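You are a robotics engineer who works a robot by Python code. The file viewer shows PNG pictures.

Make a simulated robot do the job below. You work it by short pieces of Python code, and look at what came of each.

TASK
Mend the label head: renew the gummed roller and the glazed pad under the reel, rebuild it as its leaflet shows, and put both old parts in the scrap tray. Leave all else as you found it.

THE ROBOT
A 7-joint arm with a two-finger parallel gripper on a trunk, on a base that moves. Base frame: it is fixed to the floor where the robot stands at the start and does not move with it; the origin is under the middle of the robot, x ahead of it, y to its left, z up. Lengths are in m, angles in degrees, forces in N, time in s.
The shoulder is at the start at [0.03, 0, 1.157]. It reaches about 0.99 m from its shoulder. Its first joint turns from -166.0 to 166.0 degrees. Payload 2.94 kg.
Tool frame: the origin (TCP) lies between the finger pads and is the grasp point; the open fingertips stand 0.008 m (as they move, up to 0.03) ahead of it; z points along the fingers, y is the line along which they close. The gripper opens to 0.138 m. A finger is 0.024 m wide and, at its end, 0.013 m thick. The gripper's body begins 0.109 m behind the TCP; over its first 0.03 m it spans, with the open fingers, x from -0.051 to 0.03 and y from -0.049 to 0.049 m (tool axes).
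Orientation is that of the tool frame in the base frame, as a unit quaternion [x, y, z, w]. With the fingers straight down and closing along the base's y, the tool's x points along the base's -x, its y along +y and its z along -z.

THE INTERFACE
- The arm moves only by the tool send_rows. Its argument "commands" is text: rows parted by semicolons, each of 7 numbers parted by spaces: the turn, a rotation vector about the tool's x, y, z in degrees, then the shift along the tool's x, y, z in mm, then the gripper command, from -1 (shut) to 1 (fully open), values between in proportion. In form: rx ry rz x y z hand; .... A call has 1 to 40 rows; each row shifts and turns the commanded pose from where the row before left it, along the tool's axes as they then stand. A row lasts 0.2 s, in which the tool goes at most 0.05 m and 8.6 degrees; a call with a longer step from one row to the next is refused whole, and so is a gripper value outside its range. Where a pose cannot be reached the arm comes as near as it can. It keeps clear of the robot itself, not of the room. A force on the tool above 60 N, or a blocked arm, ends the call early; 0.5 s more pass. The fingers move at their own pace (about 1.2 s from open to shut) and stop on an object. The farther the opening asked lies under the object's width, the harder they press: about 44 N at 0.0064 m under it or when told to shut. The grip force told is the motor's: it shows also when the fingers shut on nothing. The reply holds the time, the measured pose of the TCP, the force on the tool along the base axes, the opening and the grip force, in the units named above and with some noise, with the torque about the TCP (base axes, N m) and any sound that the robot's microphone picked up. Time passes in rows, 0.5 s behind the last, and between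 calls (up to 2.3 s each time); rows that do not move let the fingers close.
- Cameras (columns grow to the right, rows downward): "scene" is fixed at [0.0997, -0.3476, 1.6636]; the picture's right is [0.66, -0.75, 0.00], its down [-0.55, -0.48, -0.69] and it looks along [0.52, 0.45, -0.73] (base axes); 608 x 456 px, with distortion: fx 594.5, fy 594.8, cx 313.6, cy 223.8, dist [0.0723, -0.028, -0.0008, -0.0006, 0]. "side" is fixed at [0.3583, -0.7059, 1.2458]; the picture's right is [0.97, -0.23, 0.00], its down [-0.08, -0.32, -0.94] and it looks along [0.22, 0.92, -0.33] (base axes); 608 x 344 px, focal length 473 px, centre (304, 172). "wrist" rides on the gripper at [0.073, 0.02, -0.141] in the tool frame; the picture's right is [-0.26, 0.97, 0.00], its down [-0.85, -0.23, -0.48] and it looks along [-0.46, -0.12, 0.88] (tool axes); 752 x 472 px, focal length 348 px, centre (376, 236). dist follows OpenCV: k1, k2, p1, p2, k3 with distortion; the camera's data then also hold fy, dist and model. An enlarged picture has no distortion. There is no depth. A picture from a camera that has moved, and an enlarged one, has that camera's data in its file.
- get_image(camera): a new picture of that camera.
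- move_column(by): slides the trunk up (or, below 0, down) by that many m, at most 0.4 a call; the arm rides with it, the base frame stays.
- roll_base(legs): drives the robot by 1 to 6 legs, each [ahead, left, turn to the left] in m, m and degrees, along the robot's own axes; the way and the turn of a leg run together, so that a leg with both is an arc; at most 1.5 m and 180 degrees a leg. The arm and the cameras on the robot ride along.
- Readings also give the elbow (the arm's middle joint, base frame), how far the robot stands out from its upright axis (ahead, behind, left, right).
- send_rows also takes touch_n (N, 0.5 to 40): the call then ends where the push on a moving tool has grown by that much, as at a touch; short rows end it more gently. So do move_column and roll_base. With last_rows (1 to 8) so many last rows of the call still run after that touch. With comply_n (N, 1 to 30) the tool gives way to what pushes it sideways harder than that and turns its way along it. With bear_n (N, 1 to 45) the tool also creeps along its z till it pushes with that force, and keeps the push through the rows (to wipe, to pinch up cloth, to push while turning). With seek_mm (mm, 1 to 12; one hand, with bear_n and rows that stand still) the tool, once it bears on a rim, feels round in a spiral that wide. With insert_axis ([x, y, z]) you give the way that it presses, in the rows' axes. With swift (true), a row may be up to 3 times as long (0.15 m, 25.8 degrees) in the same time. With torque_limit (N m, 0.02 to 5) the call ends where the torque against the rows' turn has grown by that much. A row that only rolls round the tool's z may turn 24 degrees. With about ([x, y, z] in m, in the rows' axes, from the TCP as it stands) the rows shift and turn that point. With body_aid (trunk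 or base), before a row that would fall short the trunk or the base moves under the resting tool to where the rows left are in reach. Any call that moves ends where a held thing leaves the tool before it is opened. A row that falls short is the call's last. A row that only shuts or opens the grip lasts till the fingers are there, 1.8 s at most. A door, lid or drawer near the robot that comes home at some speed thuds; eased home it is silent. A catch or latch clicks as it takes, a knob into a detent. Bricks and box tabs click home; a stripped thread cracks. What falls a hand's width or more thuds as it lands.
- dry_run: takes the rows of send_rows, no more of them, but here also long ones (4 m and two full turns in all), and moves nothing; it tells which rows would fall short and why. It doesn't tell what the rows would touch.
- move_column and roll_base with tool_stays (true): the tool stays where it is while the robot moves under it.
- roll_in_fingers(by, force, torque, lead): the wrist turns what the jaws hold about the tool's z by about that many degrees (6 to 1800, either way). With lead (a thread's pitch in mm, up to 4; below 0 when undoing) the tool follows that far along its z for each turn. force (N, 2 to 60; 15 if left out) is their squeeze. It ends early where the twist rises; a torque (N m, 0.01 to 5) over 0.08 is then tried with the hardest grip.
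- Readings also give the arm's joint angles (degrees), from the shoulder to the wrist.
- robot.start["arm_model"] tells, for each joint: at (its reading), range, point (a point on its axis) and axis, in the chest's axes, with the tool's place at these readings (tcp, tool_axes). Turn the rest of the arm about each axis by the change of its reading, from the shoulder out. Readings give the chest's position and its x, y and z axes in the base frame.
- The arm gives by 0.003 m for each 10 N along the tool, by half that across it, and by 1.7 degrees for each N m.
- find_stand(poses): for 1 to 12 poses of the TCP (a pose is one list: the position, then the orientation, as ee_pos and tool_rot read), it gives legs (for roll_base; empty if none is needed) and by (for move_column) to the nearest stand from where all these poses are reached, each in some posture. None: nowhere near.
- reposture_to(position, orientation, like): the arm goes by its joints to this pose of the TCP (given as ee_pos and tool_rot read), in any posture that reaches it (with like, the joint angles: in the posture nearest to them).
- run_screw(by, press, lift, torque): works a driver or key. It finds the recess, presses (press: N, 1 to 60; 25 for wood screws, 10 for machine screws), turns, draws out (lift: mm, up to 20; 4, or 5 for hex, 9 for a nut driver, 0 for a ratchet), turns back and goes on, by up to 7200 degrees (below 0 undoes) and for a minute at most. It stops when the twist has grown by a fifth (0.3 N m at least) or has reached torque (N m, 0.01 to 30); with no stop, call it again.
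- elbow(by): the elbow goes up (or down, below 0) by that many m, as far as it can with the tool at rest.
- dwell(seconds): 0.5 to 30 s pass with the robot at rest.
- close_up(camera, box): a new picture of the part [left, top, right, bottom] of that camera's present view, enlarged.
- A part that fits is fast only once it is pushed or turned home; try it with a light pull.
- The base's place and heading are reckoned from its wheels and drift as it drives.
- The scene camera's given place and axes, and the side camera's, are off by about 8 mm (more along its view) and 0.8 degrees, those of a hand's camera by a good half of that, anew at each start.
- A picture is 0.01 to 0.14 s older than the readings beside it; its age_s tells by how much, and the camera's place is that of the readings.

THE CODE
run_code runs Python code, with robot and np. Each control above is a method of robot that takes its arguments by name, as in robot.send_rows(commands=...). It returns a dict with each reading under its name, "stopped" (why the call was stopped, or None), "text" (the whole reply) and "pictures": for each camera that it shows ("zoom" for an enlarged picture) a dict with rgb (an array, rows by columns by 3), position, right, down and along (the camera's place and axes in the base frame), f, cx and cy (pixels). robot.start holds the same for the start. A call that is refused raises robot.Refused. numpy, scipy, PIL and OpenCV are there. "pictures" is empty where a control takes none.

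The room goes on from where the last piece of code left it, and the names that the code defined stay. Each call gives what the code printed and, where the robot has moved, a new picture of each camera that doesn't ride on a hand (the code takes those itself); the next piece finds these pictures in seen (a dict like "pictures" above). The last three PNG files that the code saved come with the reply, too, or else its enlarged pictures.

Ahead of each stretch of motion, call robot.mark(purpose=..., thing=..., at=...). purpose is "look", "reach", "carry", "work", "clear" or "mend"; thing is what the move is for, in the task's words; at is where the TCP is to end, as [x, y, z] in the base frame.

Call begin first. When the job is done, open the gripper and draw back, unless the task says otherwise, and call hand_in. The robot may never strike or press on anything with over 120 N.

Request:
begin()

```text
The code runs in /workdir/runs/start0.
t: 0.0
ee_pos: [0.1758, 0.3053, 1.0477]
tool_rot: [0.008, 1.0, -0.008, -0.012]
wrist_force: [-0.2, 0.5, 0.7]
wrist_torque: [-0.01, -0.01, -0.01]
width: 0.1382
grasp_force: 0.1
joint angles: [-17.1, 4.2, 48.3, 126.5, -2.9, 52.1, 68.0]
elbow: [0.0715, 0.0364, 1.5126]
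trunk travel left (down, up): [-0.377, 0.076]
robot x, y, heading: [0.0013, -0.0015, -0.1]
stands out: [0.283, 0.283, 0.399, 0.283]
chest position: [0.0006, 0.0001, 1.1563]
chest axes: [[1.0, 0.0, 0.0], [0.0, 1.0, 0.0], [0.0, 0.0, 1.0]]
at 0 s; pictures: scene, side
```

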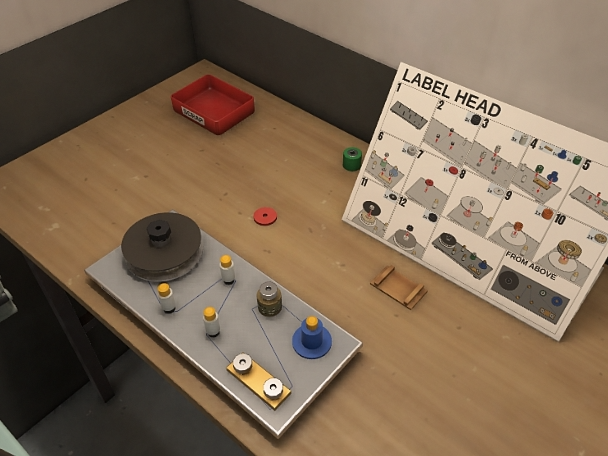

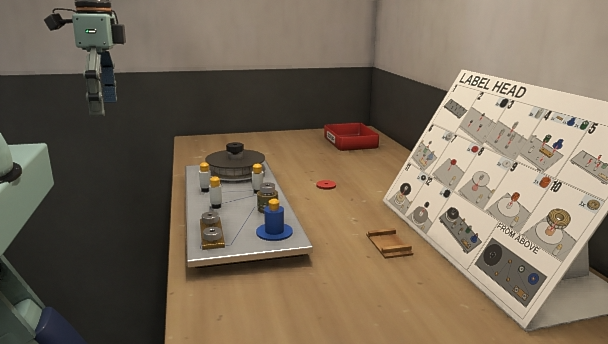

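```python
from PIL import Image
import os
print(robot.start.keys())
print(robot.start['arm_model'])
def save(p,name):
    Image.fromarray(np.asarray(p['rgb']).astype(np.uint8)).save(name)
r=robot.close_up(camera='scene',box=[335,50,608,345])
z=r['pictures']['zoom']; print({k:v for k,v in z.items() if k!='rgb'}, z['rgb'].shape)
save(z,'leaf.png')
r=robot.close_up(camera='scene',box=[80,195,370,440])
z=r['pictures']['zoom']; save(z,'head.png')
r=robot.get_image(camera='wrist')
z=r['pictures']['wrist']; print({k:v for k,v in z.items() if k!='rgb'}); save(z,'w.png')
```

```text
dict_keys(['stopped', 'text', 't', 'ee_pos', 'tool_rot', 'wrist_force', 'wrist_torque', 'width', 'grasp_force', 'joint angles', 'elbow', 'trunk travel left (down, up)', 'robot x, y, heading', 'stands out', 'chest position', 'chest axes', 'pictures', 'arm_model'])
{'at': [-17.06, 4.16, 48.29, 126.54, -2.94, 52.08, 68.02], 'range': [[-164.0, 164.0], [-84.0, 118.0], [-147.0, 147.0], [2.0, 147.0], [-164.0, 164.0], [-115.0, 115.0], [-172.0, 172.0]], 'point': [[0.03, 0.0, -0.14], [0.03, 0.0, 0.0], [0.0375, 0.0023, 0.1077], [0.0692, 0.0387, 0.3574], [0.1123, 0.1381, 0.313], [0.1819, 0.3088, 0.1624], [0.1803, 0.3077, 0.0924]], 'axis': [[0.0, 0.0, -1.0], [-0.2934, 0.956, 0.0], [0.0693, 0.0213, 0.9974], [-0.907, 0.4177, 0.0541], [0.2925, 0.7171, -0.6326], [-0.9213, 0.3885, 0.0145], [-0.0223, -0.0158, -0.9996]], 'slides': [False, False, False, False, False, False, False], 'tcp': [0.1758, 0.3045, -0.1095], 'tool_axes': [[-0.9996, 0.0154, 0.0221], [0.0151, 0.9998, -0.0161], [-0.0223, -0.0158, -0.9996]]}
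{'position': array([ 0.0997, -0.3476,  1.6636]), 'right': array([ 0.6558, -0.7549,  0.    ]), 'down': array([-0.548 , -0.4761, -0.6877]), 'along': array([ 0.5192,  0.451 , -0.726 ]), 'f': 920.6, 'cx': 126.9, 'cy': 267.1, 'age_s': 0.09} (454, 608, 3)
{'position': array([0.1068, 0.3286, 1.1909]), 'right': array([ 0.2765,  0.9608, -0.0211]), 'down': array([ 0.8555, -0.2361,  0.4608]), 'along': array([ 0.4377, -0.1454, -0.8873]), 'f': 348.2, 'cx': 376.0, 'cy': 236.0, 'age_s': 0.039}
at 0 s; pictures: leaf.png, head.png, w.png
```

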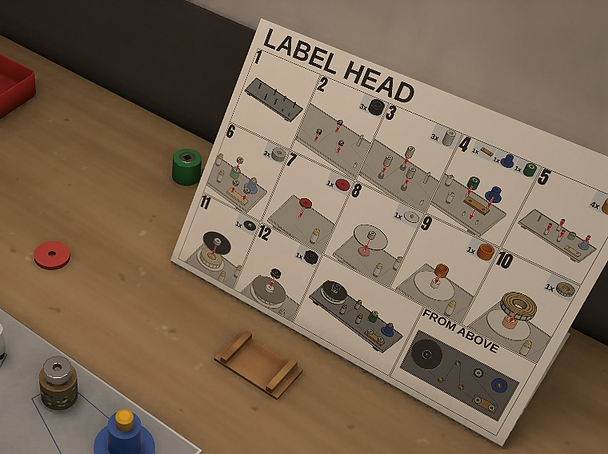

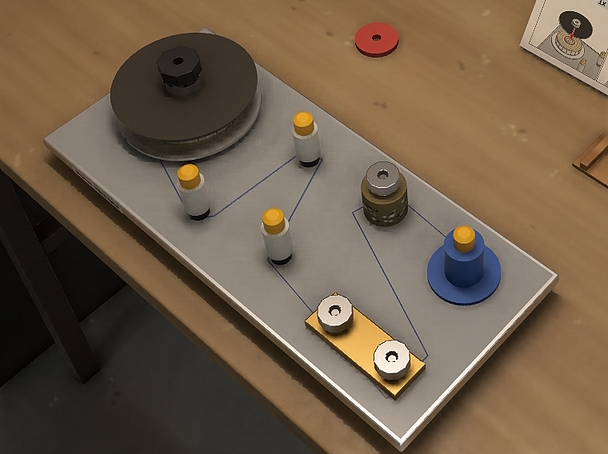

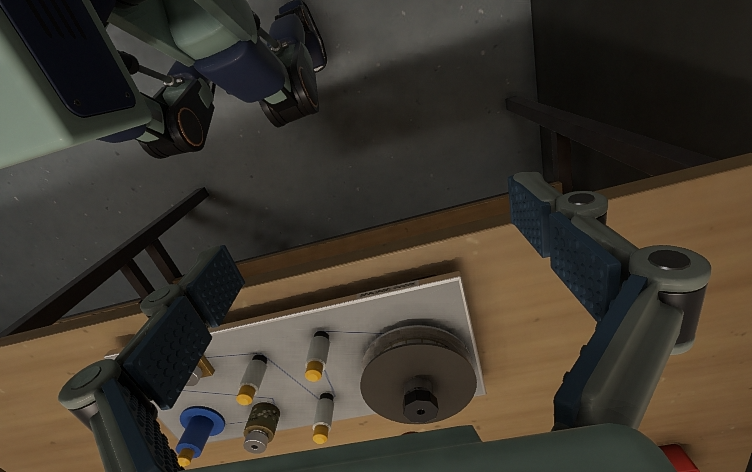

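```python
def cu(cam,box,name=None):
    z=robot.close_up(camera=cam,box=box)['pictures']['zoom']
    if name: save(z,name)
    return z
a=cu('scene',[380,75,500,175],'l1.png')
a=cu('scene',[490,115,608,215],'l2.png')
a=cu('scene',[345,135,465,235],'l3.png')
```

```text
at 0 s; pictures: l1.png, l2.png, l3.png
```

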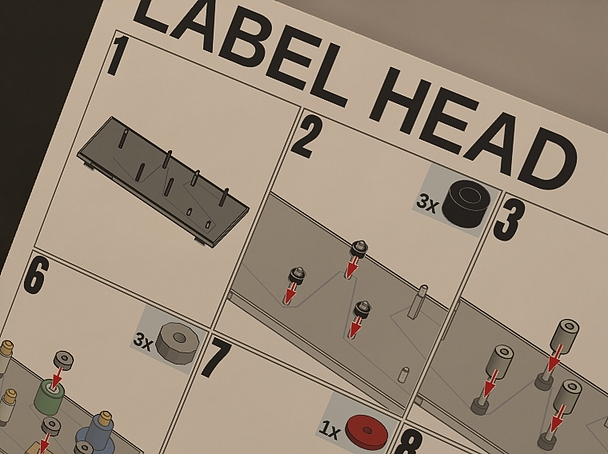

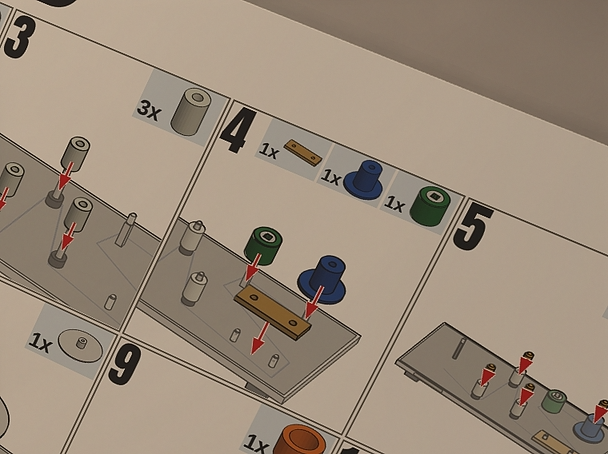

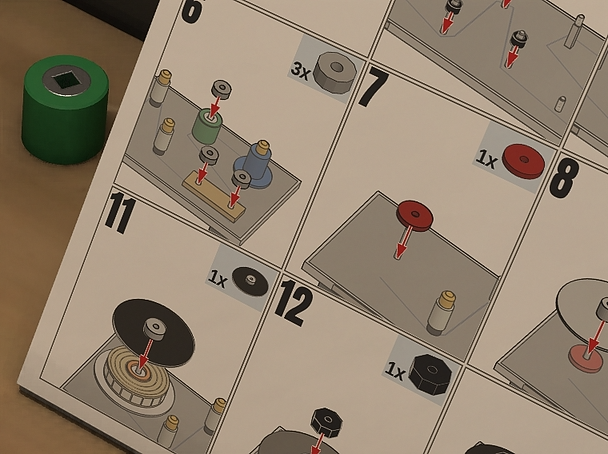

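```python
a=cu('scene',[345,175,450,255],'l1.png')
a=cu('scene',[485,195,600,290],'l2.png')
a=cu('scene',[420,220,580,335],'l3.png')
```

```text
at 0 s; pictures: l1.png, l2.png, l3.png
```

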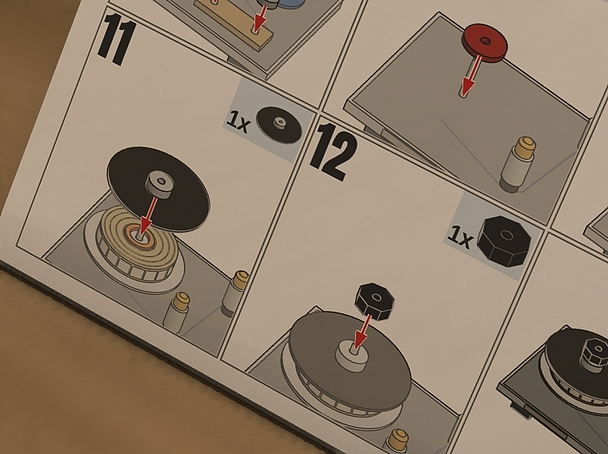

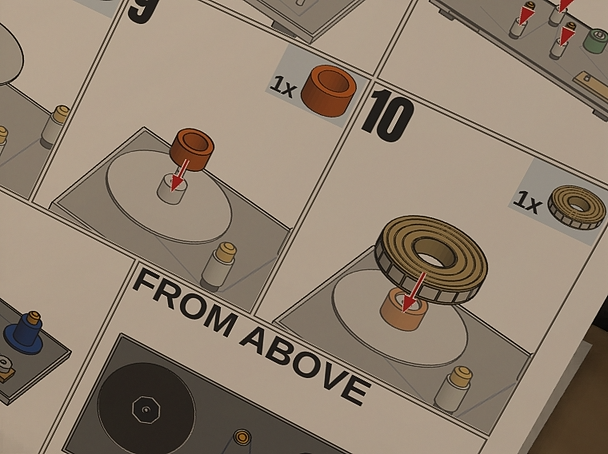

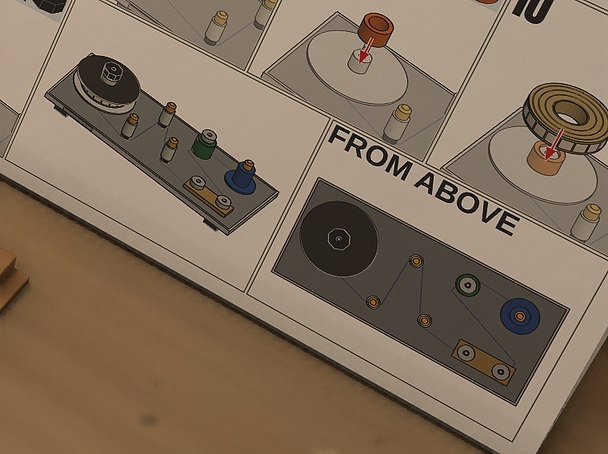

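```python
a=cu('scene',[435,180,510,245],'l1.png')
a=cu('side',[180,130,320,270],'l2.png')
a=cu('side',[380,65,608,335],'l3.png')
```

```text
at 0 s; pictures: l1.png, l2.png, l3.png
```

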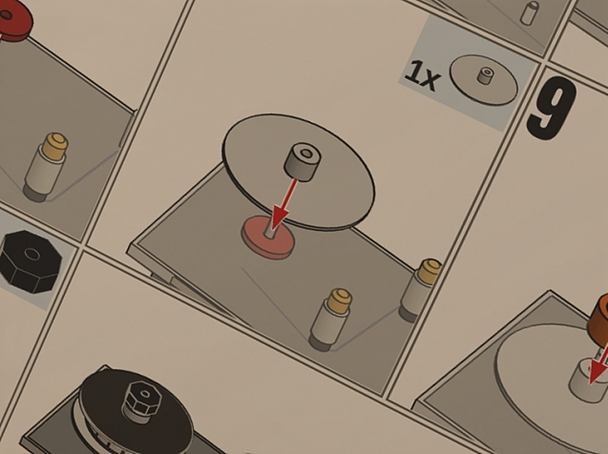

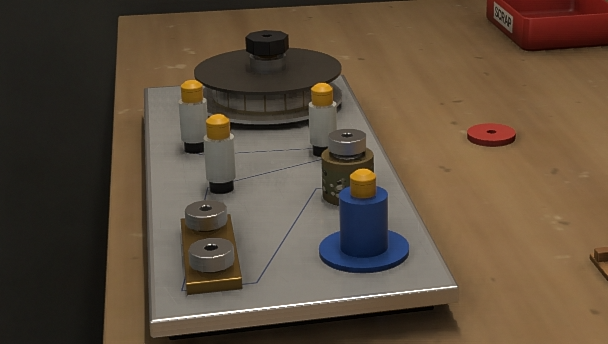

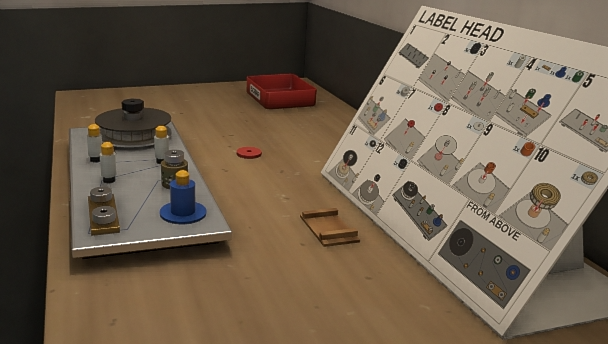

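```python
a=cu('scene',[110,205,215,290],'l1.png')
a=cu('scene',[225,265,325,340],'l2.png')
a=cu('scene',[350,250,450,325],'l3.png')
```

```text
at 0 s; pictures: l1.png, l2.png, l3.png
```

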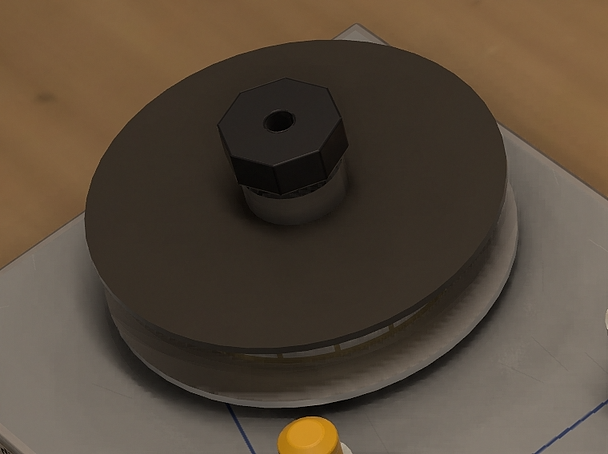

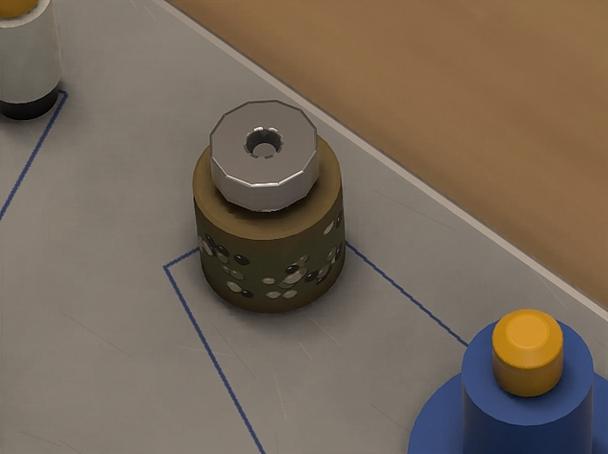

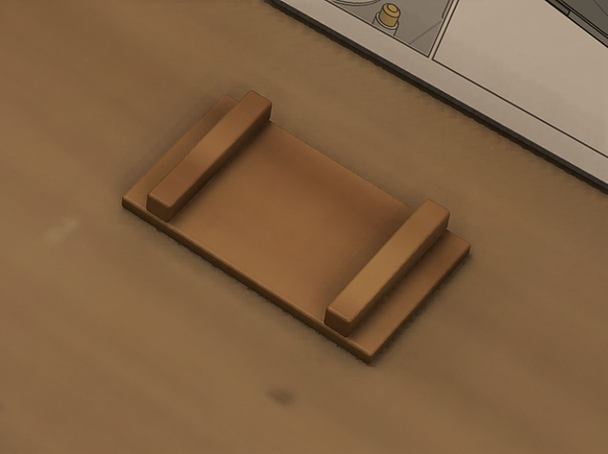

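```python
P={}
P['sc_reel']=cu('scene',[110,205,215,290])
P['sc_roll']=cu('scene',[225,265,325,340])
P['sd_reel']=cu('side',[190,135,290,192],'l1.png')
P['sd_roll']=cu('side',[220,172,320,229],'l2.png')
P['sc_green']=cu('scene',[310,125,410,200],'l3.png')
for k in P: print(k,{a:b for a,b in P[k].items() if a!='rgb'})
```

```text
sc_reel {'position': array([ 0.0997, -0.3476,  1.6636]), 'right': array([ 0.6558, -0.7549,  0.    ]), 'down': array([-0.548 , -0.4761, -0.6877]), 'along': array([ 0.5192,  0.451 , -0.726 ]), 'f': 3187.3, 'cx': 1108.6, 'cy': 100.2, 'age_s': 0.09}
sc_roll {'position': array([ 0.0997, -0.3476,  1.6636]), 'right': array([ 0.6558, -0.7549,  0.    ]), 'down': array([-0.548 , -0.4761, -0.6877]), 'along': array([ 0.5192,  0.451 , -0.726 ]), 'f': 3612.2, 'cx': 538.1, 'cy': -249.9, 'age_s': 0.09}
sd_reel {'position': array([ 0.3583, -0.7059,  1.2458]), 'right': array([ 0.9727, -0.2319,  0.    ]), 'down': array([-0.0761, -0.3191, -0.9447]), 'along': array([ 0.2191,  0.9189, -0.3281]), 'f': 2852.0, 'cx': 690.2, 'cy': 223.3, 'age_s': 0.086}
sd_roll {'position': array([ 0.3583, -0.7059,  1.2458]), 'right': array([ 0.9727, -0.2319,  0.    ]), 'down': array([-0.0761, -0.3191, -0.9447]), 'along': array([ 0.2191,  0.9189, -0.3281]), 'f': 2852.0, 'cx': 509.2, 'cy': 0.0, 'age_s': 0.086}
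sc_green {'position': array([ 0.0997, -0.3476,  1.6636]), 'right': array([ 0.6558, -0.7549,  0.    ]), 'down': array([-0.548 , -0.4761, -0.6877]), 'along': array([ 0.5192,  0.451 , -0.726 ]), 'f': 3612.2, 'cx': 22.5, 'cy': 598.3, 'age_s': 0.09}
at 0 s; pictures: l1.png, l2.png, l3.png
```

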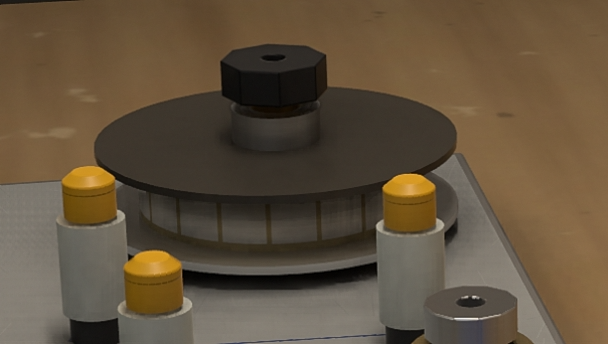

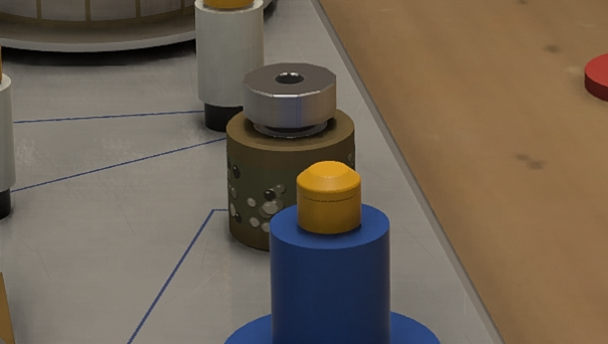

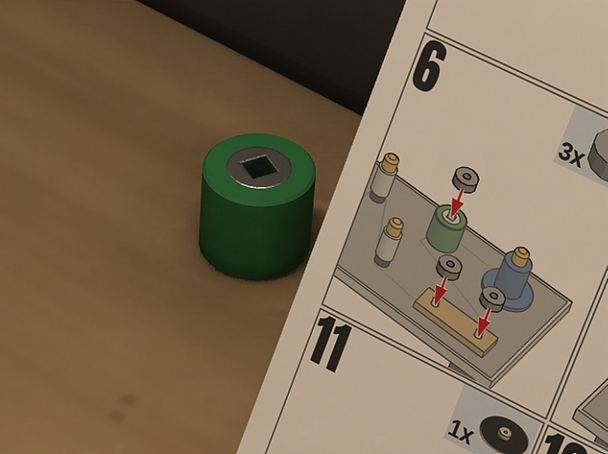

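```python
import cv2
from scipy.spatial.transform import Rotation as R
def ray(p,u,v):
    if 'dist' in p and p['dist'] is not None:
        K=np.array([[p['f'],0,p['cx']],[0,p.get('fy',p['f']),p['cy']],[0,0,1]])
        x,y=cv2.undistortPoints(np.array([[[u,v]]],float),K,np.array(p['dist'],float))[0,0]
    else:
        x=(u-p['cx'])/p['f']; y=(v-p['cy'])/p['f']
    d=np.array(p['right'])*x+np.array(p['down'])*y+np.array(p['along'])
    return np.array(p['position'],float), d/np.linalg.norm(d)
def tri(*obs):
    A=np.zeros((3,3));b=np.zeros(3);rs=[]
    for p,u,v in obs:
        o,d=ray(p,u,v);M=np.eye(3)-np.outer(d,d);A+=M;b+=M@o;rs.append((o,M))
    X=np.linalg.solve(A,b)
    return X,[round(float(np.linalg.norm(M@(X-o))),4) for o,M in rs]
def onz(p,u,v,z):
    o,d=ray(p,u,v);return o+d*(z-o[2])/d[2]
def proj(p,X):
    d=np.array(X)-p['position']
    z=d@p['along'];return np.array([p['cx']+p['f']*(d@p['right'])/z,p['cy']+p['f']*(d@p['down'])/z])
np.set_printoptions(precision=4,suppress=True)
print('knob',tri((P['sc_reel'],279,121),(P['sd_reel'],273,57)))
print('nut',tri((P['sc_roll'],264,142),(P['sd_roll'],290,77)))
print('bluecap',tri((P['sc_roll'],527,332),(P['sd_roll'],329,167)))
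S=robot.start['pictures']['scene'];D=robot.start['pictures']['side']
print({k:v for k,v in S.items() if k!='rgb'})
print('pad',tri((S,265,215),(D,326,183.5)))
print('corner',tri((S,361,345),(D,312,249)), tri((S,279,435),(D,187,262)), tri((S,85,271),(D,186,166)))
print('rest',tri((S,371,284),(D,367,235)),tri((S,411,308),(D,384,257)))
P['sc_pad']=cu('scene',[215,180,315,255],'l1.png')
P['sd_pad']=cu('side',[276,155,376,212],'l2.png')
P['sc_tray']=cu('scene',[160,60,270,140],'l3.png')
```

```text
knob (array([0.4344, 0.2679, 0.9692]), [0.0061, 0.0061])
nut (array([0.4709, 0.0606, 0.951 ]), [0.0056, 0.0056])
bluecap (array([ 0.4668, -0.0292,  0.9595]), [0.0055, 0.0055])
{'position': array([ 0.0997, -0.3476,  1.6636]), 'right': array([ 0.6558, -0.7549,  0.    ]), 'down': array([-0.548 , -0.4761, -0.6877]), 'along': array([ 0.5192,  0.451 , -0.726 ]), 'f': 594.5, 'cx': 313.6, 'cy': 223.8, 'fy': 594.8, 'dist': array([ 0.0723, -0.028 , -0.0008, -0.0006,  0.    ]), 'model': 'radial', 'age_s': 0.09}
pad (array([0.6243, 0.2226, 0.8809]), [0.0055, 0.0055])
corner (array([ 0.5137, -0.0857,  0.8965]), [0.0057, 0.0057]) (array([ 0.3304, -0.0892,  0.9018]), [0.0038, 0.0038]) (array([0.3273, 0.3361, 0.9066]), [0.0075, 0.0075])
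rest (array([ 0.6288, -0.0193,  0.8744]), [0.0052, 0.0052]) (array([ 0.6291, -0.0979,  0.8759]), [0.0033, 0.0033])
at 0 s; pictures: l1.png, l2.png, l3.png
```

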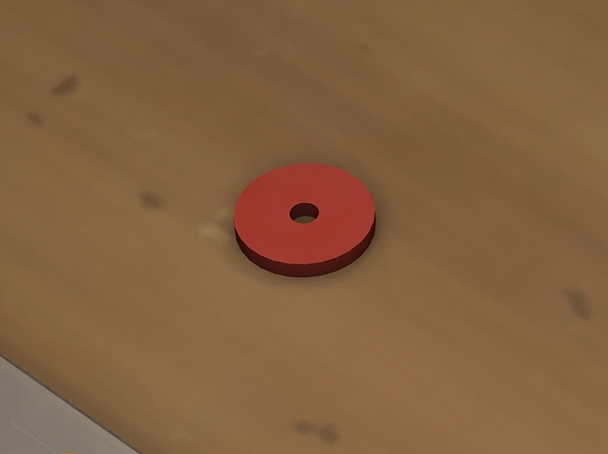

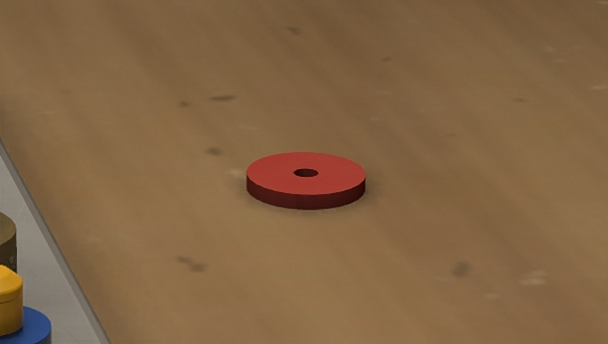

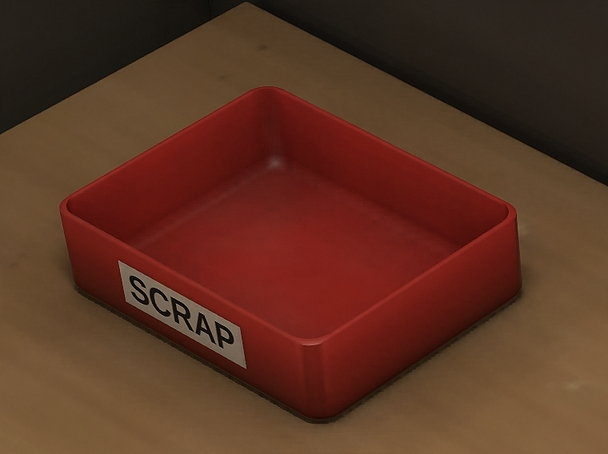

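```python
P['sd_grip']=cu('side',[20,0,220,125],'l1.png')
P['w0_head']=cu('wrist',[160,265,500,472],'l2.png')
P['w0_f1']=cu('wrist',[480,150,720,340],'l3.png')
zt=0.873
print('green',onz(P['sc_green'],258,166,zt+0.035))
for uv in [(66,207),(267,88),(516,209),(313,343)]:
    print('tray rim',onz(P['sc_tray'],*uv,zt+0.035))
for uv in [(342,220),(560,340)]:
    print('leaflet bottom',onz(S,*uv,zt))
print('leaflet top',tri((S,401,63),(D,462,70)), tri((S,342,220),(D,383,202)), tri((S,560,340),(D,528,329)))
print('table',onz(S,206,60,zt),onz(S,0,170,zt),onz(S,0,233,zt),onz(S,255,455,zt))
print('idlers',tri((S,164,287),(D,204,164)),tri((S,226,259),(D,257,165)),tri((S,210,311),(D,215,178)))
```

```text
green [0.8363 0.1909 0.908 ]
tray rim [0.7262 0.6053 0.908 ]
tray rim [0.8353 0.6087 0.908 ]
tray rim [0.8416 0.4705 0.908 ]
tray rim [0.7299 0.4666 0.908 ]
leaflet bottom [0.7067 0.1103 0.873 ]
leaflet bottom [ 0.7274 -0.3015  0.873 ]
leaflet top (array([0.8594, 0.1154, 1.1303]), [0.0055, 0.0055]) (array([0.7117, 0.1105, 0.8747]), [0.0051, 0.0051]) (array([ 0.7306, -0.3022,  0.8753]), [0.004, 0.004])
table [0.9093 0.705  0.873 ] [0.371  0.7032 0.873 ] [0.2833 0.5483 0.873 ] [ 0.2947 -0.0752  0.873 ]
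idlers (array([0.3666, 0.173 , 0.9615]), [0.0054, 0.0054]) (array([0.4641, 0.1439, 0.961 ]), [0.0059, 0.0059]) (array([0.3823, 0.0905, 0.9606]), [0.0056, 0.0056])
at 0 s; pictures: l1.png, l2.png, l3.png
```

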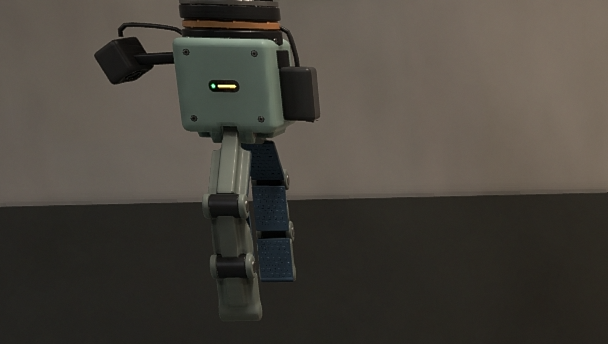

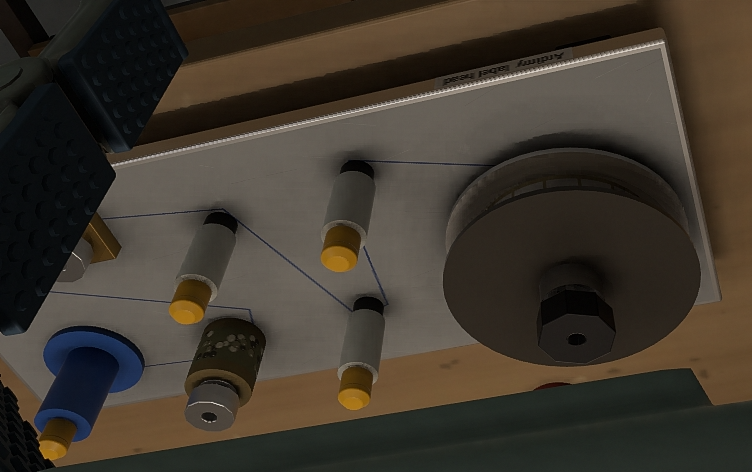

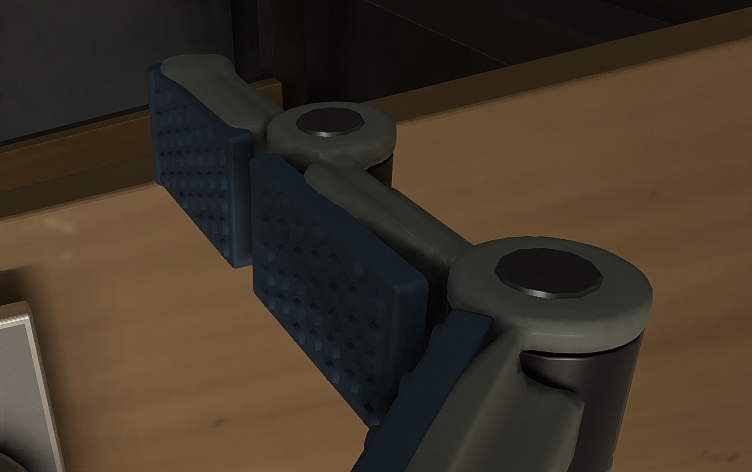

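```python
def Rdown(yaw,tilt=0):
    # yaw: rotation about the base z from the standard down pose; tilt: lean about tool y
    M=np.array([[-1,0,0],[0,1,0],[0,0,-1.]])
    return R.from_euler('z',yaw,degrees=True)*R.from_matrix(M)*R.from_euler('y',tilt,degrees=True)
def pose(p,yaw=0,tilt=0): return list(map(float,p))+list(map(float,Rdown(yaw,tilt).as_quat()))
pts={'reel':(0.434,0.268,0.93),'reelup':(0.434,0.268,1.03),'nut':(0.471,0.061,0.95),'pad':(0.624,0.2226,0.90),'green':(0.836,0.19,0.915),'greenup':(0.836,0.19,0.99),'tray':(0.775,0.53,0.91),'trayup':(0.775,0.53,0.99)}
for k,v in pts.items():
    print(k,robot.find_stand(poses=[pose(v)])['text'])
print(robot.find_stand(poses=[pose(v) for v in pts.values()])['text'])
a=cu('side',[0,130,380,344],'l1.png')
a=cu('scene',[0,220,310,456],'l2.png')
a=cu('wrist',[0,0,480,300],'l3.png')
```

```text
reel legs: []
by: 0.0
reelup legs: []
by: 0.0
nut legs: []
by: 0.0
pad legs: [[0.075, 0.0, 0.0]]
by: 0.0
green legs: [[0.15, 0.15, 0.0]]
by: 0.0
greenup legs: [[0.15, 0.15, 0.0]]
by: 0.0
tray legs: [[0.15, 0.375, 0.0]]
by: 0.0
trayup legs: [[0.15, 0.375, 0.0]]
by: 0.0
legs: None
by: None
at 0 s; pictures: scene, side, l1.png, l2.png, l3.png
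```

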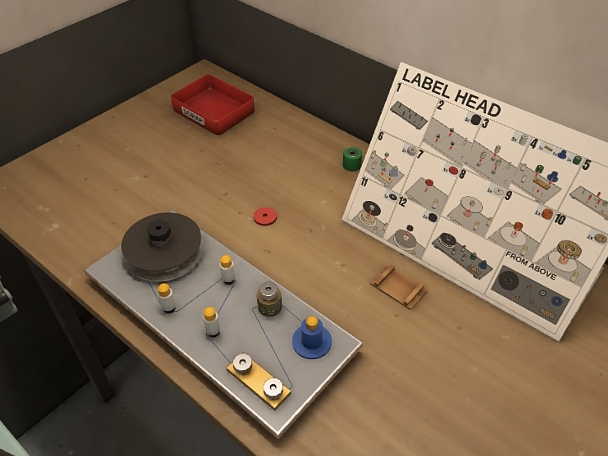

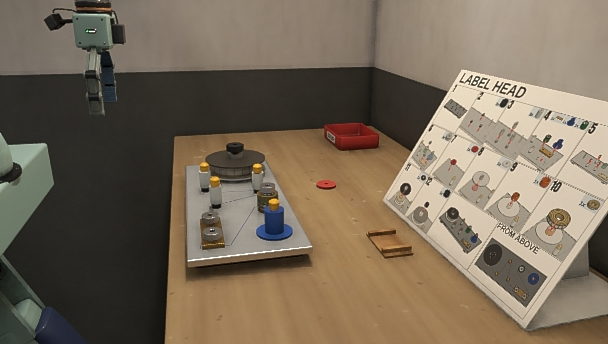

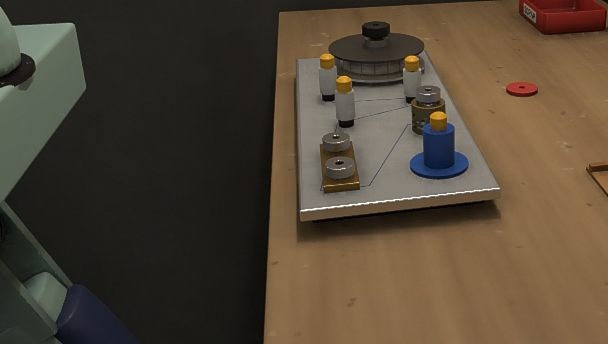

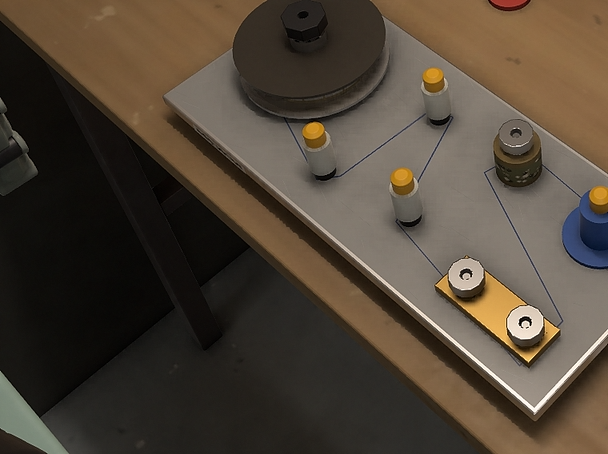

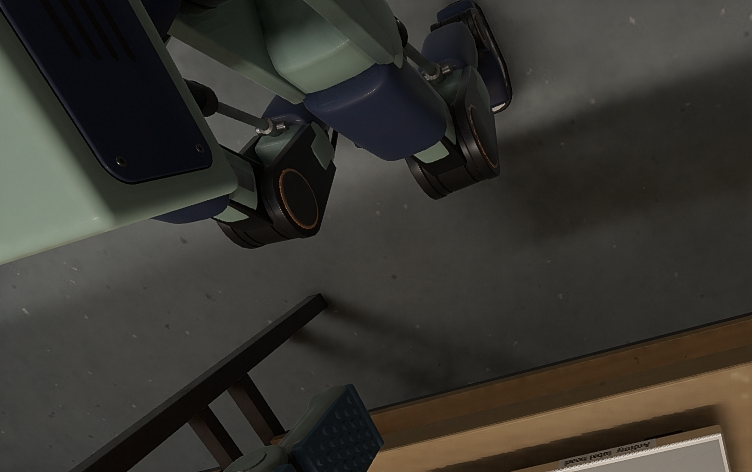

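```python
from scipy.optimize import least_squares
AM=robot.start['arm_model']
def fk(q,full=False):
    Rm=np.eye(3);t=np.zeros(3);pts_=[]
    for i in range(7):
        a=np.array(AM['axis'][i]);a=a/np.linalg.norm(a);p=np.array(AM['point'][i])
        pts_.append(Rm@p+t)
        Ri=R.from_rotvec(a*np.radians(q[i]-AM['at'][i])).as_matrix()
        t=Rm@(p-Ri@p)+t;Rm=Rm@Ri
    out=(Rm@np.array(AM['tcp'])+t, Rm@np.array(AM['tool_axes']).T)
    return out+(pts_,) if full else out
print(fk(AM['at'])[1], R.from_quat(robot.start['tool_rot']).as_matrix())
def rows_between(p0,R0,p1,R1,g=1,n=1):
    rv=(R0.inv()*R1).as_rotvec(degrees=True); d=R0.inv().apply(np.array(p1)-np.array(p0))*1000
    return ' '.join('%.3f'%x for x in [*rv,*d,g])
p0=np.array(robot.start['ee_pos']);R0=R.from_quat(robot.start['tool_rot'])
for base in [(0,0),(0.10,0.22),(0.12,0.22)]:
  for k in ['pad','green','tray','reel']:
    tgt=np.array(pts[k])-np.array([*base,0])
    r=robot.dry_run(commands=rows_between(p0,R0,tgt,Rdown(0)))
    print(base,k,r['text'].replace('\n',' | ')[:400])
print('leg foot',onz(S,108,400,0), onz(robot.get_image(camera='wrist')['pictures']['wrist'],508,103,0))
W0=robot.get_image(camera='wrist')['pictures']['wrist']
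print(onz(W0,204,192,0))
print('chest',tri((D,47,144),(W0,70,140)),tri((D,52,183),(W0,148,120)))
print('knee',tri((D,50,308),(W0,193,60)), tri((D,85,343),(W0,250,100)))
```

```text
[[-0.9996  0.0151 -0.0223]
 [ 0.0154  0.9998 -0.0158]
 [ 0.0221 -0.0161 -0.9996]] [[-0.9996  0.0158 -0.0241]
 [ 0.0162  0.9997 -0.0158]
 [ 0.0239 -0.0162 -0.9996]]
(0, 0) pad every row is in reach
(0, 0) green would fall short: row 1 (row 1: the arm is stretched; short by 0.132 m and 0.0 degrees; no clear posture reaches the last pose from here; it does with the base 0.2 m ahead and 0.0 to the left; with body_aid the robot looks for a place from which the rows are in reach)
(0, 0) tray would fall short: row 1 (row 1: the arm is stretched; short by 0.22 m and 1.0 degrees; no clear posture reaches the last pose from here; it does with the base 0.212 m ahead and 0.212 to the left; with body_aid the robot looks for a place from which the rows are in reach)
(0, 0) reel every row is in reach
(0.1, 0.22) pad every row is in reach
(0.1, 0.22) green every row is in reach
(0.1, 0.22) tray every row is in reach
(0.1, 0.22) reel every row is in reach
(0.12, 0.22) pad every row is in reach
(0.12, 0.22) green every row is in reach
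(0.12, 0.22) tray every row is in reach
(0.12, 0.22) reel every row is in reach
leg foot [0.3423 0.6739 0.    ] [0.3466 0.6721 0.    ]
[ 0.3526 -0.423   0.    ]
chest (array([0.1029, 0.1728, 1.0216]), [0.0032, 0.0032]) (array([0.1022, 0.1667, 0.9509]), [0.0021, 0.0021])
knee (array([0.0632, 0.1128, 0.7311]), [0.0147, 0.0147]) (array([0.1156, 0.1209, 0.6371]), [0.0072, 0.0072])
at 0 s; pictures: scene, side
```

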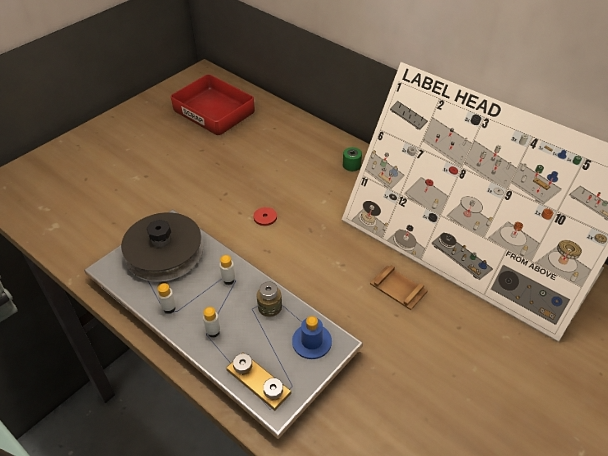

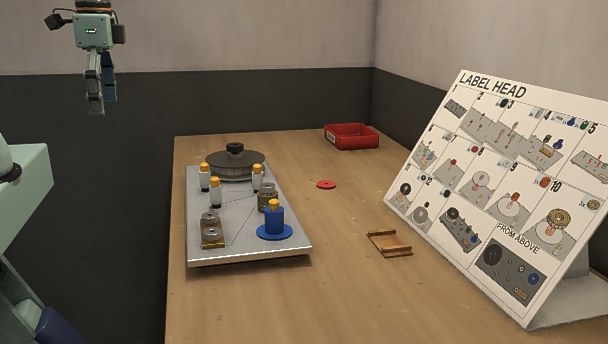

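```python
print('knob',tri((P['sc_reel'],279,121),(P['w0_head'],577,339)),tri((P['sd_reel'],273,57),(P['w0_head'],577,339)))
print('nut',tri((P['sc_roll'],264,142),(P['w0_head'],210,417)),tri((P['sd_roll'],290,77),(P['w0_head'],210,417)))
print('blue',tri((P['sc_roll'],527,332),(P['w0_head'],52,451)),tri((P['sd_roll'],329,167),(P['w0_head'],52,451)))
def ik(p,Rt,q0,chest):
    lo=np.array(AM['range'])[:,0];hi=np.array(AM['range'])[:,1]
    def f(q):
        t,M=fk(q)
        return np.r_[(t+chest-p)*1000,(R.from_matrix(M)*Rt.inv()).as_rotvec(degrees=True)*5,(q-q0)*0.002]
    s=least_squares(f,np.clip(q0,lo+.1,hi-.1),bounds=(lo,hi))
    return np.round(s.x,0),round(float(np.linalg.norm(s.fun[:6])),2)
for base in [(0.125,0.14),(0.13,0.15)]:
    ch=np.array([*base,1.157])
    for k,v in list(pts.items())+[('tp',(0.762,0.50,0.915))]:
        print(base,k,ik(np.array(v),Rdown(0),np.array([0,40,0,100,0,40,0.]),ch))
```

```text
knob (array([0.4344, 0.278 , 0.9537]), [0.0006, 0.0006]) (array([0.4359, 0.2796, 0.962 ]), [0.0082, 0.0082])
nut (array([0.4707, 0.0659, 0.9377]), [0.0007, 0.0007]) (array([0.4725, 0.0689, 0.9446]), [0.0075, 0.0075])
blue (array([ 0.4666, -0.0252,  0.9458]), [0.001, 0.001]) (array([ 0.468 , -0.0212,  0.9527]), [0.0077, 0.0077])
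(0.125, 0.14) reel (array([-20.,  14.,   5., 139.,  -2.,  27.,  27.]), 0.0)
(0.125, 0.14) reelup (array([-12.,  -1.,  13., 134.,   0.,  47.,  24.]), 0.0)
(0.125, 0.14) nut (array([ 11.,  13.,  -4., 136.,   1.,  32., -15.]), 0.0)
(0.125, 0.14) pad (array([-10.,  36.,   0., 107.,  -0.,  37.,  10.]), 0.0)
(0.125, 0.14) green (array([-4., 66., -0., 44.,  0., 70.,  4.]), 0.0)
(0.125, 0.14) greenup (array([-4., 62.,  0., 40., -0., 79.,  4.]), 0.0)
(0.125, 0.14) tray (array([-33.,  83.,  -9.,  11.,   9.,  84.,  31.]), 14.21)
(0.125, 0.14) trayup (array([-33.,  76., -10.,  11.,  10.,  90.,  31.]), 19.4)
(0.125, 0.14) tp (array([-31.,  74.,  -0.,  27.,   0.,  79.,  31.]), 0.0)
(0.13, 0.15) reel (array([-19.,  13.,   5., 141.,  -2.,  26.,  26.]), 0.0)
(0.13, 0.15) reelup (array([-11.,  -2.,  12., 136.,   1.,  47.,  23.]), 0.0)
(0.13, 0.15) nut (array([ 12.,  12.,  -4., 136.,   2.,  32., -18.]), 0.0)
(0.13, 0.15) pad (array([ -9.,  35.,   0., 109.,  -0.,  37.,   9.]), 0.0)
(0.13, 0.15) green (array([-3., 64., -0., 47.,  0., 69.,  3.]), 0.0)
(0.13, 0.15) greenup (array([-3., 60.,  0., 43., -0., 77.,  3.]), 0.0)
(0.13, 0.15) tray (array([-33.,  83., -10.,  11.,  10.,  85.,  31.]), 7.3)
(0.13, 0.15) trayup (array([-33.,  76., -11.,  11.,  11.,  91.,  31.]), 12.54)
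(0.13, 0.15) tp (array([-30.,  70.,  -0.,  36.,   0.,  74.,  30.]), 0.0)
at 0 s; pictures: none, as the robot has not moved
```

```python
robot.mark(purpose='reach',thing='reel knob',at=[0.306,0.455,1.048])
r=robot.roll_base(legs=[[0.13,0.15,0]])
print(r['text'])
last=r
W1=robot.get_image(camera='wrist')['pictures']['wrist'];save(W1,'w.png')
print({k:v for k,v in W1.items() if k!='rgb'})
```

```text
t: 2.0
ee_pos: [0.3017, 0.4493, 1.048]
tool_rot: [0.006, 1.0, -0.008, -0.011]
wrist_force: [0.0, -0.1, 0.3]
wrist_torque: [0.0, 0.0, -0.01]
width: 0.1382
grasp_force: 0.1
joint angles: [-17.1, 4.2, 48.3, 126.5, -2.9, 52.1, 68.0]
elbow: [0.1942, 0.1847, 1.5155]
trunk travel left (down, up): [-0.377, 0.076]
robot x, y, heading: [0.1245, 0.1432, 0.1]
stands out: [0.283, 0.283, 0.399, 0.283]
chest position: [0.1271, 0.1447, 1.1567]
chest axes: [[1.0, 0.0035, 0.0002], [-0.0035, 1.0, 0.0001], [-0.0002, -0.0001, 1.0]]
{'position': array([0.2321, 0.4712, 1.1907]), 'right': array([ 0.2736,  0.9617, -0.0205]), 'down': array([ 0.8564, -0.2338,  0.4604]), 'along': array([ 0.4379, -0.1434, -0.8875]), 'f': 348.2, 'cx': 376.0, 'cy': 236.0, 'age_s': 0.034}
at 2 s; pictures: scene, side, w.png
```

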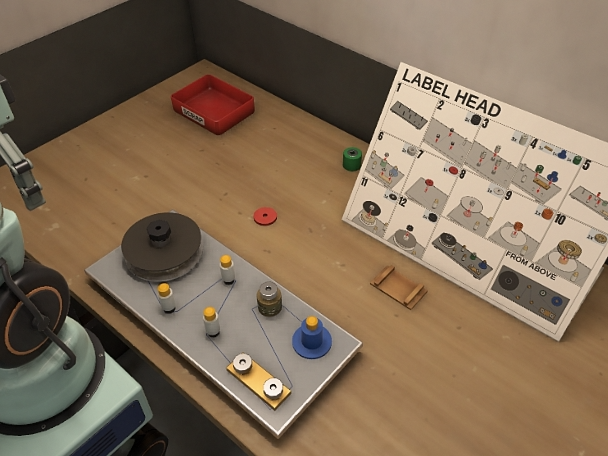

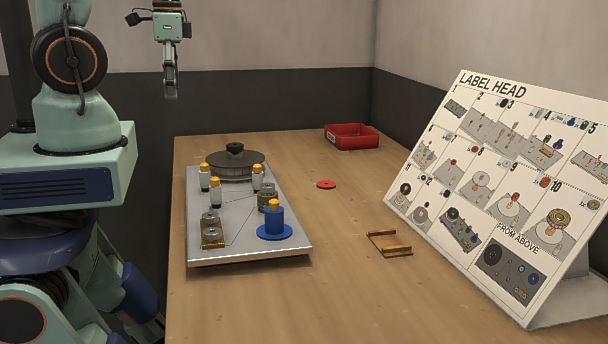

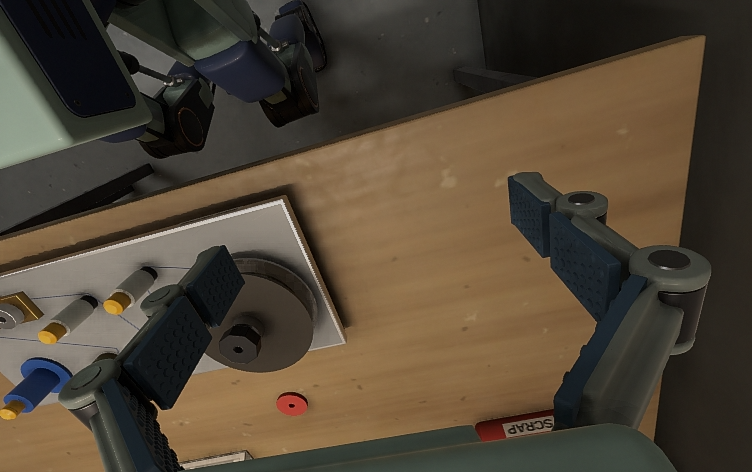

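```python
def state(): 
    return last
def wz(key,box,name=None):
    r=robot.close_up(camera='wrist',box=box)
    z=r['pictures']['zoom']; P[key]=z
    if name: save(z,name)
    return r
r=wz('w1_a',[190,300,390,425],'l1.png'); print(r['text'])
r=wz('w1_f2',[160,235,310,329],'l2.png')
r=wz('w1_f1',[480,165,630,259],'l3.png')
```

```text
3.76 times; it has an f, cx and cy of its own
at 2 s; pictures: l1.png, l2.png, l3.png
```

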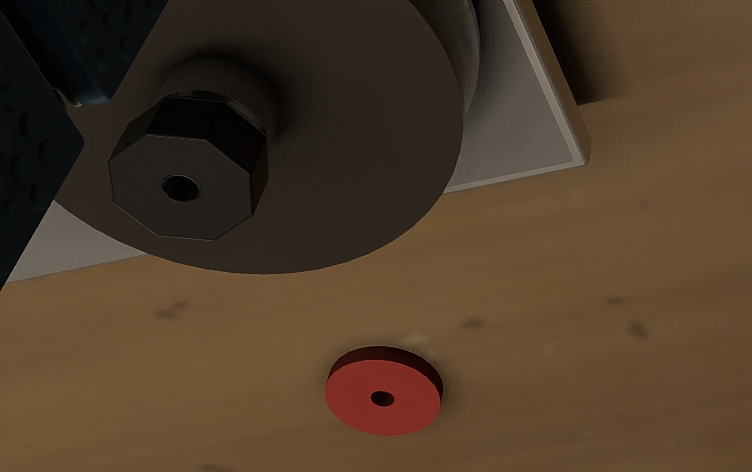

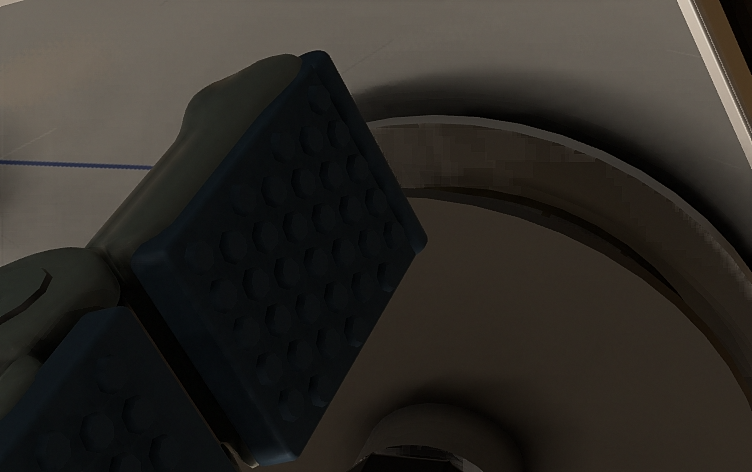

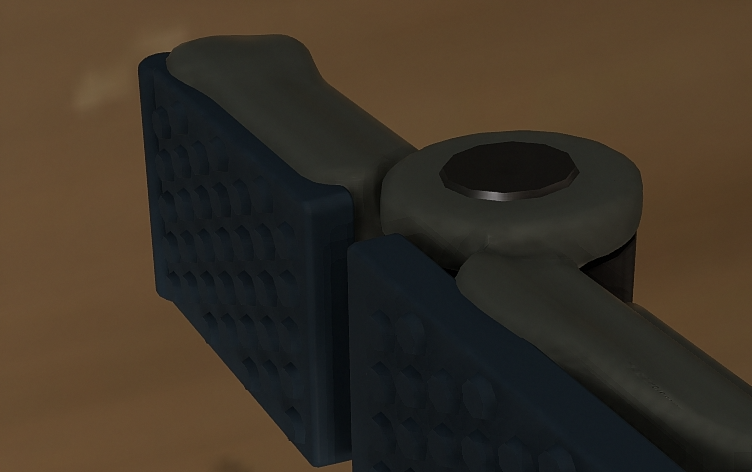

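```python
from scipy.spatial.transform import Slerp
GW=0.1382
def G(w): return float(np.clip(2*w/GW-1,-1,1))
gnow=1.0
def cur():
    return np.array(last['ee_pos'],float), R.from_quat(last['tool_rot'])
def show(r):
    Rr=R.from_quat(r['tool_rot']);M=Rr.as_matrix()
    yaw=np.degrees(np.arctan2(-M[0,1],M[1,1]))
    print('t',r['t'],'pos',r['ee_pos'],'yaw %.1f'%yaw,'zax',M[:,2].round(3),'F',r['wrist_force'],'T',r['wrist_torque'],'w',r['width'],'gf',r['grasp_force'],'stop',r['stopped'])
    print('   q',r['joint angles'],'chest',r['chest position'])
    extra=[l for l in r['text'].split('\n') if l.split(':')[0] not in ('t','ee_pos','tool_rot','wrist_force','wrist_torque','width','grasp_force','joint angles','elbow','trunk travel left (down, up)','robot x, y, heading','stands out','chest position','chest axes')]
    if extra: print('   >>',extra)
def send(rows,**kw):
    global last,gnow
    s='; '.join(' '.join('%.4f'%x for x in row) for row in rows)
    r=robot.send_rows(commands=s,**kw); last=r; gnow=rows[-1][6]; show(r); return r
def plan(wps,step=0.04,rstep=7.5,blend=0.03,g=None,gspan=(0.0,0.7),start=None,ramp=2.5):
    # wps: list of (position, Rotation or None); rounded corners, eased ends
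    p0,R0=start if start else cur()
    ps=[p0]+[np.array(w[0],float) for w in wps];Rs=[R0]
    for w in wps: Rs.append(w[1] if w[1] is not None else Rs[-1])
    n=len(ps)-1;L=[np.linalg.norm(ps[i+1]-ps[i]) for i in range(n)]
    sl=Slerp(np.arange(n+1),R.concatenate(Rs))
    def lin(u):
        i=min(int(u),n-1);return ps[i]+(ps[i+1]-ps[i])*(u-i)
    bl=blend if hasattr(blend,'__len__') else [blend]*n
    U=np.linspace(0,n,200*n+1);X=[]
    for u in U:
        k=int(round(u));x=lin(u)
        if 0<k<n and L[k-1]>1e-6 and L[k]>1e-6 and bl[k-1]>0:
            a=min(bl[k-1]/L[k-1],0.5);b=min(bl[k-1]/L[k],0.5)
            if -a<=u-k<=b:
                s=0.5+0.5*((u-k)/a if u<k else (u-k)/b)
                x=(1-s)**2*lin(k-a)+2*s*(1-s)*ps[k]+s*s*lin(k+b)
        X.append(x)
    X=np.array(X);RR=sl(U)
    dp=np.linalg.norm(np.diff(X,axis=0),axis=1)/step
    dr=np.degrees((RR[:-1].inv()*RR[1:]).magnitude())/rstep
    s=np.r_[0,np.cumsum(np.maximum(dp,dr)+1e-9)];tot=s[-1]
    N=1
    while True:
        k=np.arange(N)+0.5;v=np.minimum(1,np.minimum(k,N-k)/ramp)
        if v.sum()>=tot: break
        N+=1
    sk=np.cumsum(v)/v.sum()*tot
    rows=[];pp,Rp=p0,R0;g0=gnow;g1=gnow if g is None else g
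    for j,x in enumerate(sk):
        u=np.interp(x,s,U);p=np.array([np.interp(x,s,X[:,c]) for c in range(3)]);Rn=sl(min(u,n))
        fr=np.clip(((j+1)/N-gspan[0])/max(gspan[1]-gspan[0],1e-6),0,1)
        rows.append([*(Rp.inv()*Rn).as_rotvec(degrees=True),*(Rp.inv().apply(p-pp)*1000),g0+(g1-g0)*fr])
        pp,Rp=p,Rn
    return rows
def go(wps,hold=0,send_kw={},**kw):
    rows=plan(wps,**kw);rows+= [[0,0,0,0,0,0,rows[-1][6]]]*hold
    assert len(rows)<=40,len(rows)
    return send(rows,**send_kw)
def wimg(key,name=None):
    z=robot.get_image(camera='wrist')['pictures']['wrist'];P[key]=z
    if name: save(z,name)
    return z
P['w1']=W1
X,e=tri((P['sc_reel'],279,121),(P['w1_a'],181,188));print('knob',X,e)
print('pad',tri((P['sc_pad'],304,212),(P['w1_a'],382,398)))
V=np.array([onz(P['w1_a'],u,v,X[2]) for u,v in [(108,160),(147,135),(209,139),(249,172),(252,216),(213,240),(153,237),(112,204)]])
c=V.mean(0);print(c,np.linalg.norm(V-c,axis=1),np.degrees(np.arctan2(*(V-c)[:,1::-1].T))%45)
robot.mark(purpose='reach',thing='reel knob',at=[0.434,0.275,0.975])
r=go([((0.40,0.31,1.05),Rdown(0))],g=G(0.085),hold=1)
wimg('w2','w.png');
```

```text
knob [0.4321 0.2762 0.9548] [0.0022, 0.0022]
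pad (array([0.6243, 0.2291, 0.8665]), [0.0025, 0.0025])
[0.4294 0.2766 0.9548] [0.0186 0.0181 0.0192 0.0189 0.0187 0.0183 0.0196 0.0191] [44.6002 44.8906 42.9237  2.2623  0.4669  0.2483 43.1506  1.155 ]
t 3.9 pos [0.4012, 0.3107, 1.051] yaw -0.2 zax [-0.004 -0.002 -1.   ] F [0.7, 0.2, -0.6] T [0.01, 0.0, -0.01] w 0.0852 gf 0.0 stop None
   q [-2.2, -5.7, 30.4, 134.4, 3.8, 50.7, 30.3] chest [0.1275, 0.1452, 1.1567]
   >> ["joints allow a turn about the tool's z of: [70.0, -200.0]"]
at 4 s; pictures: scene, side, w.png
```

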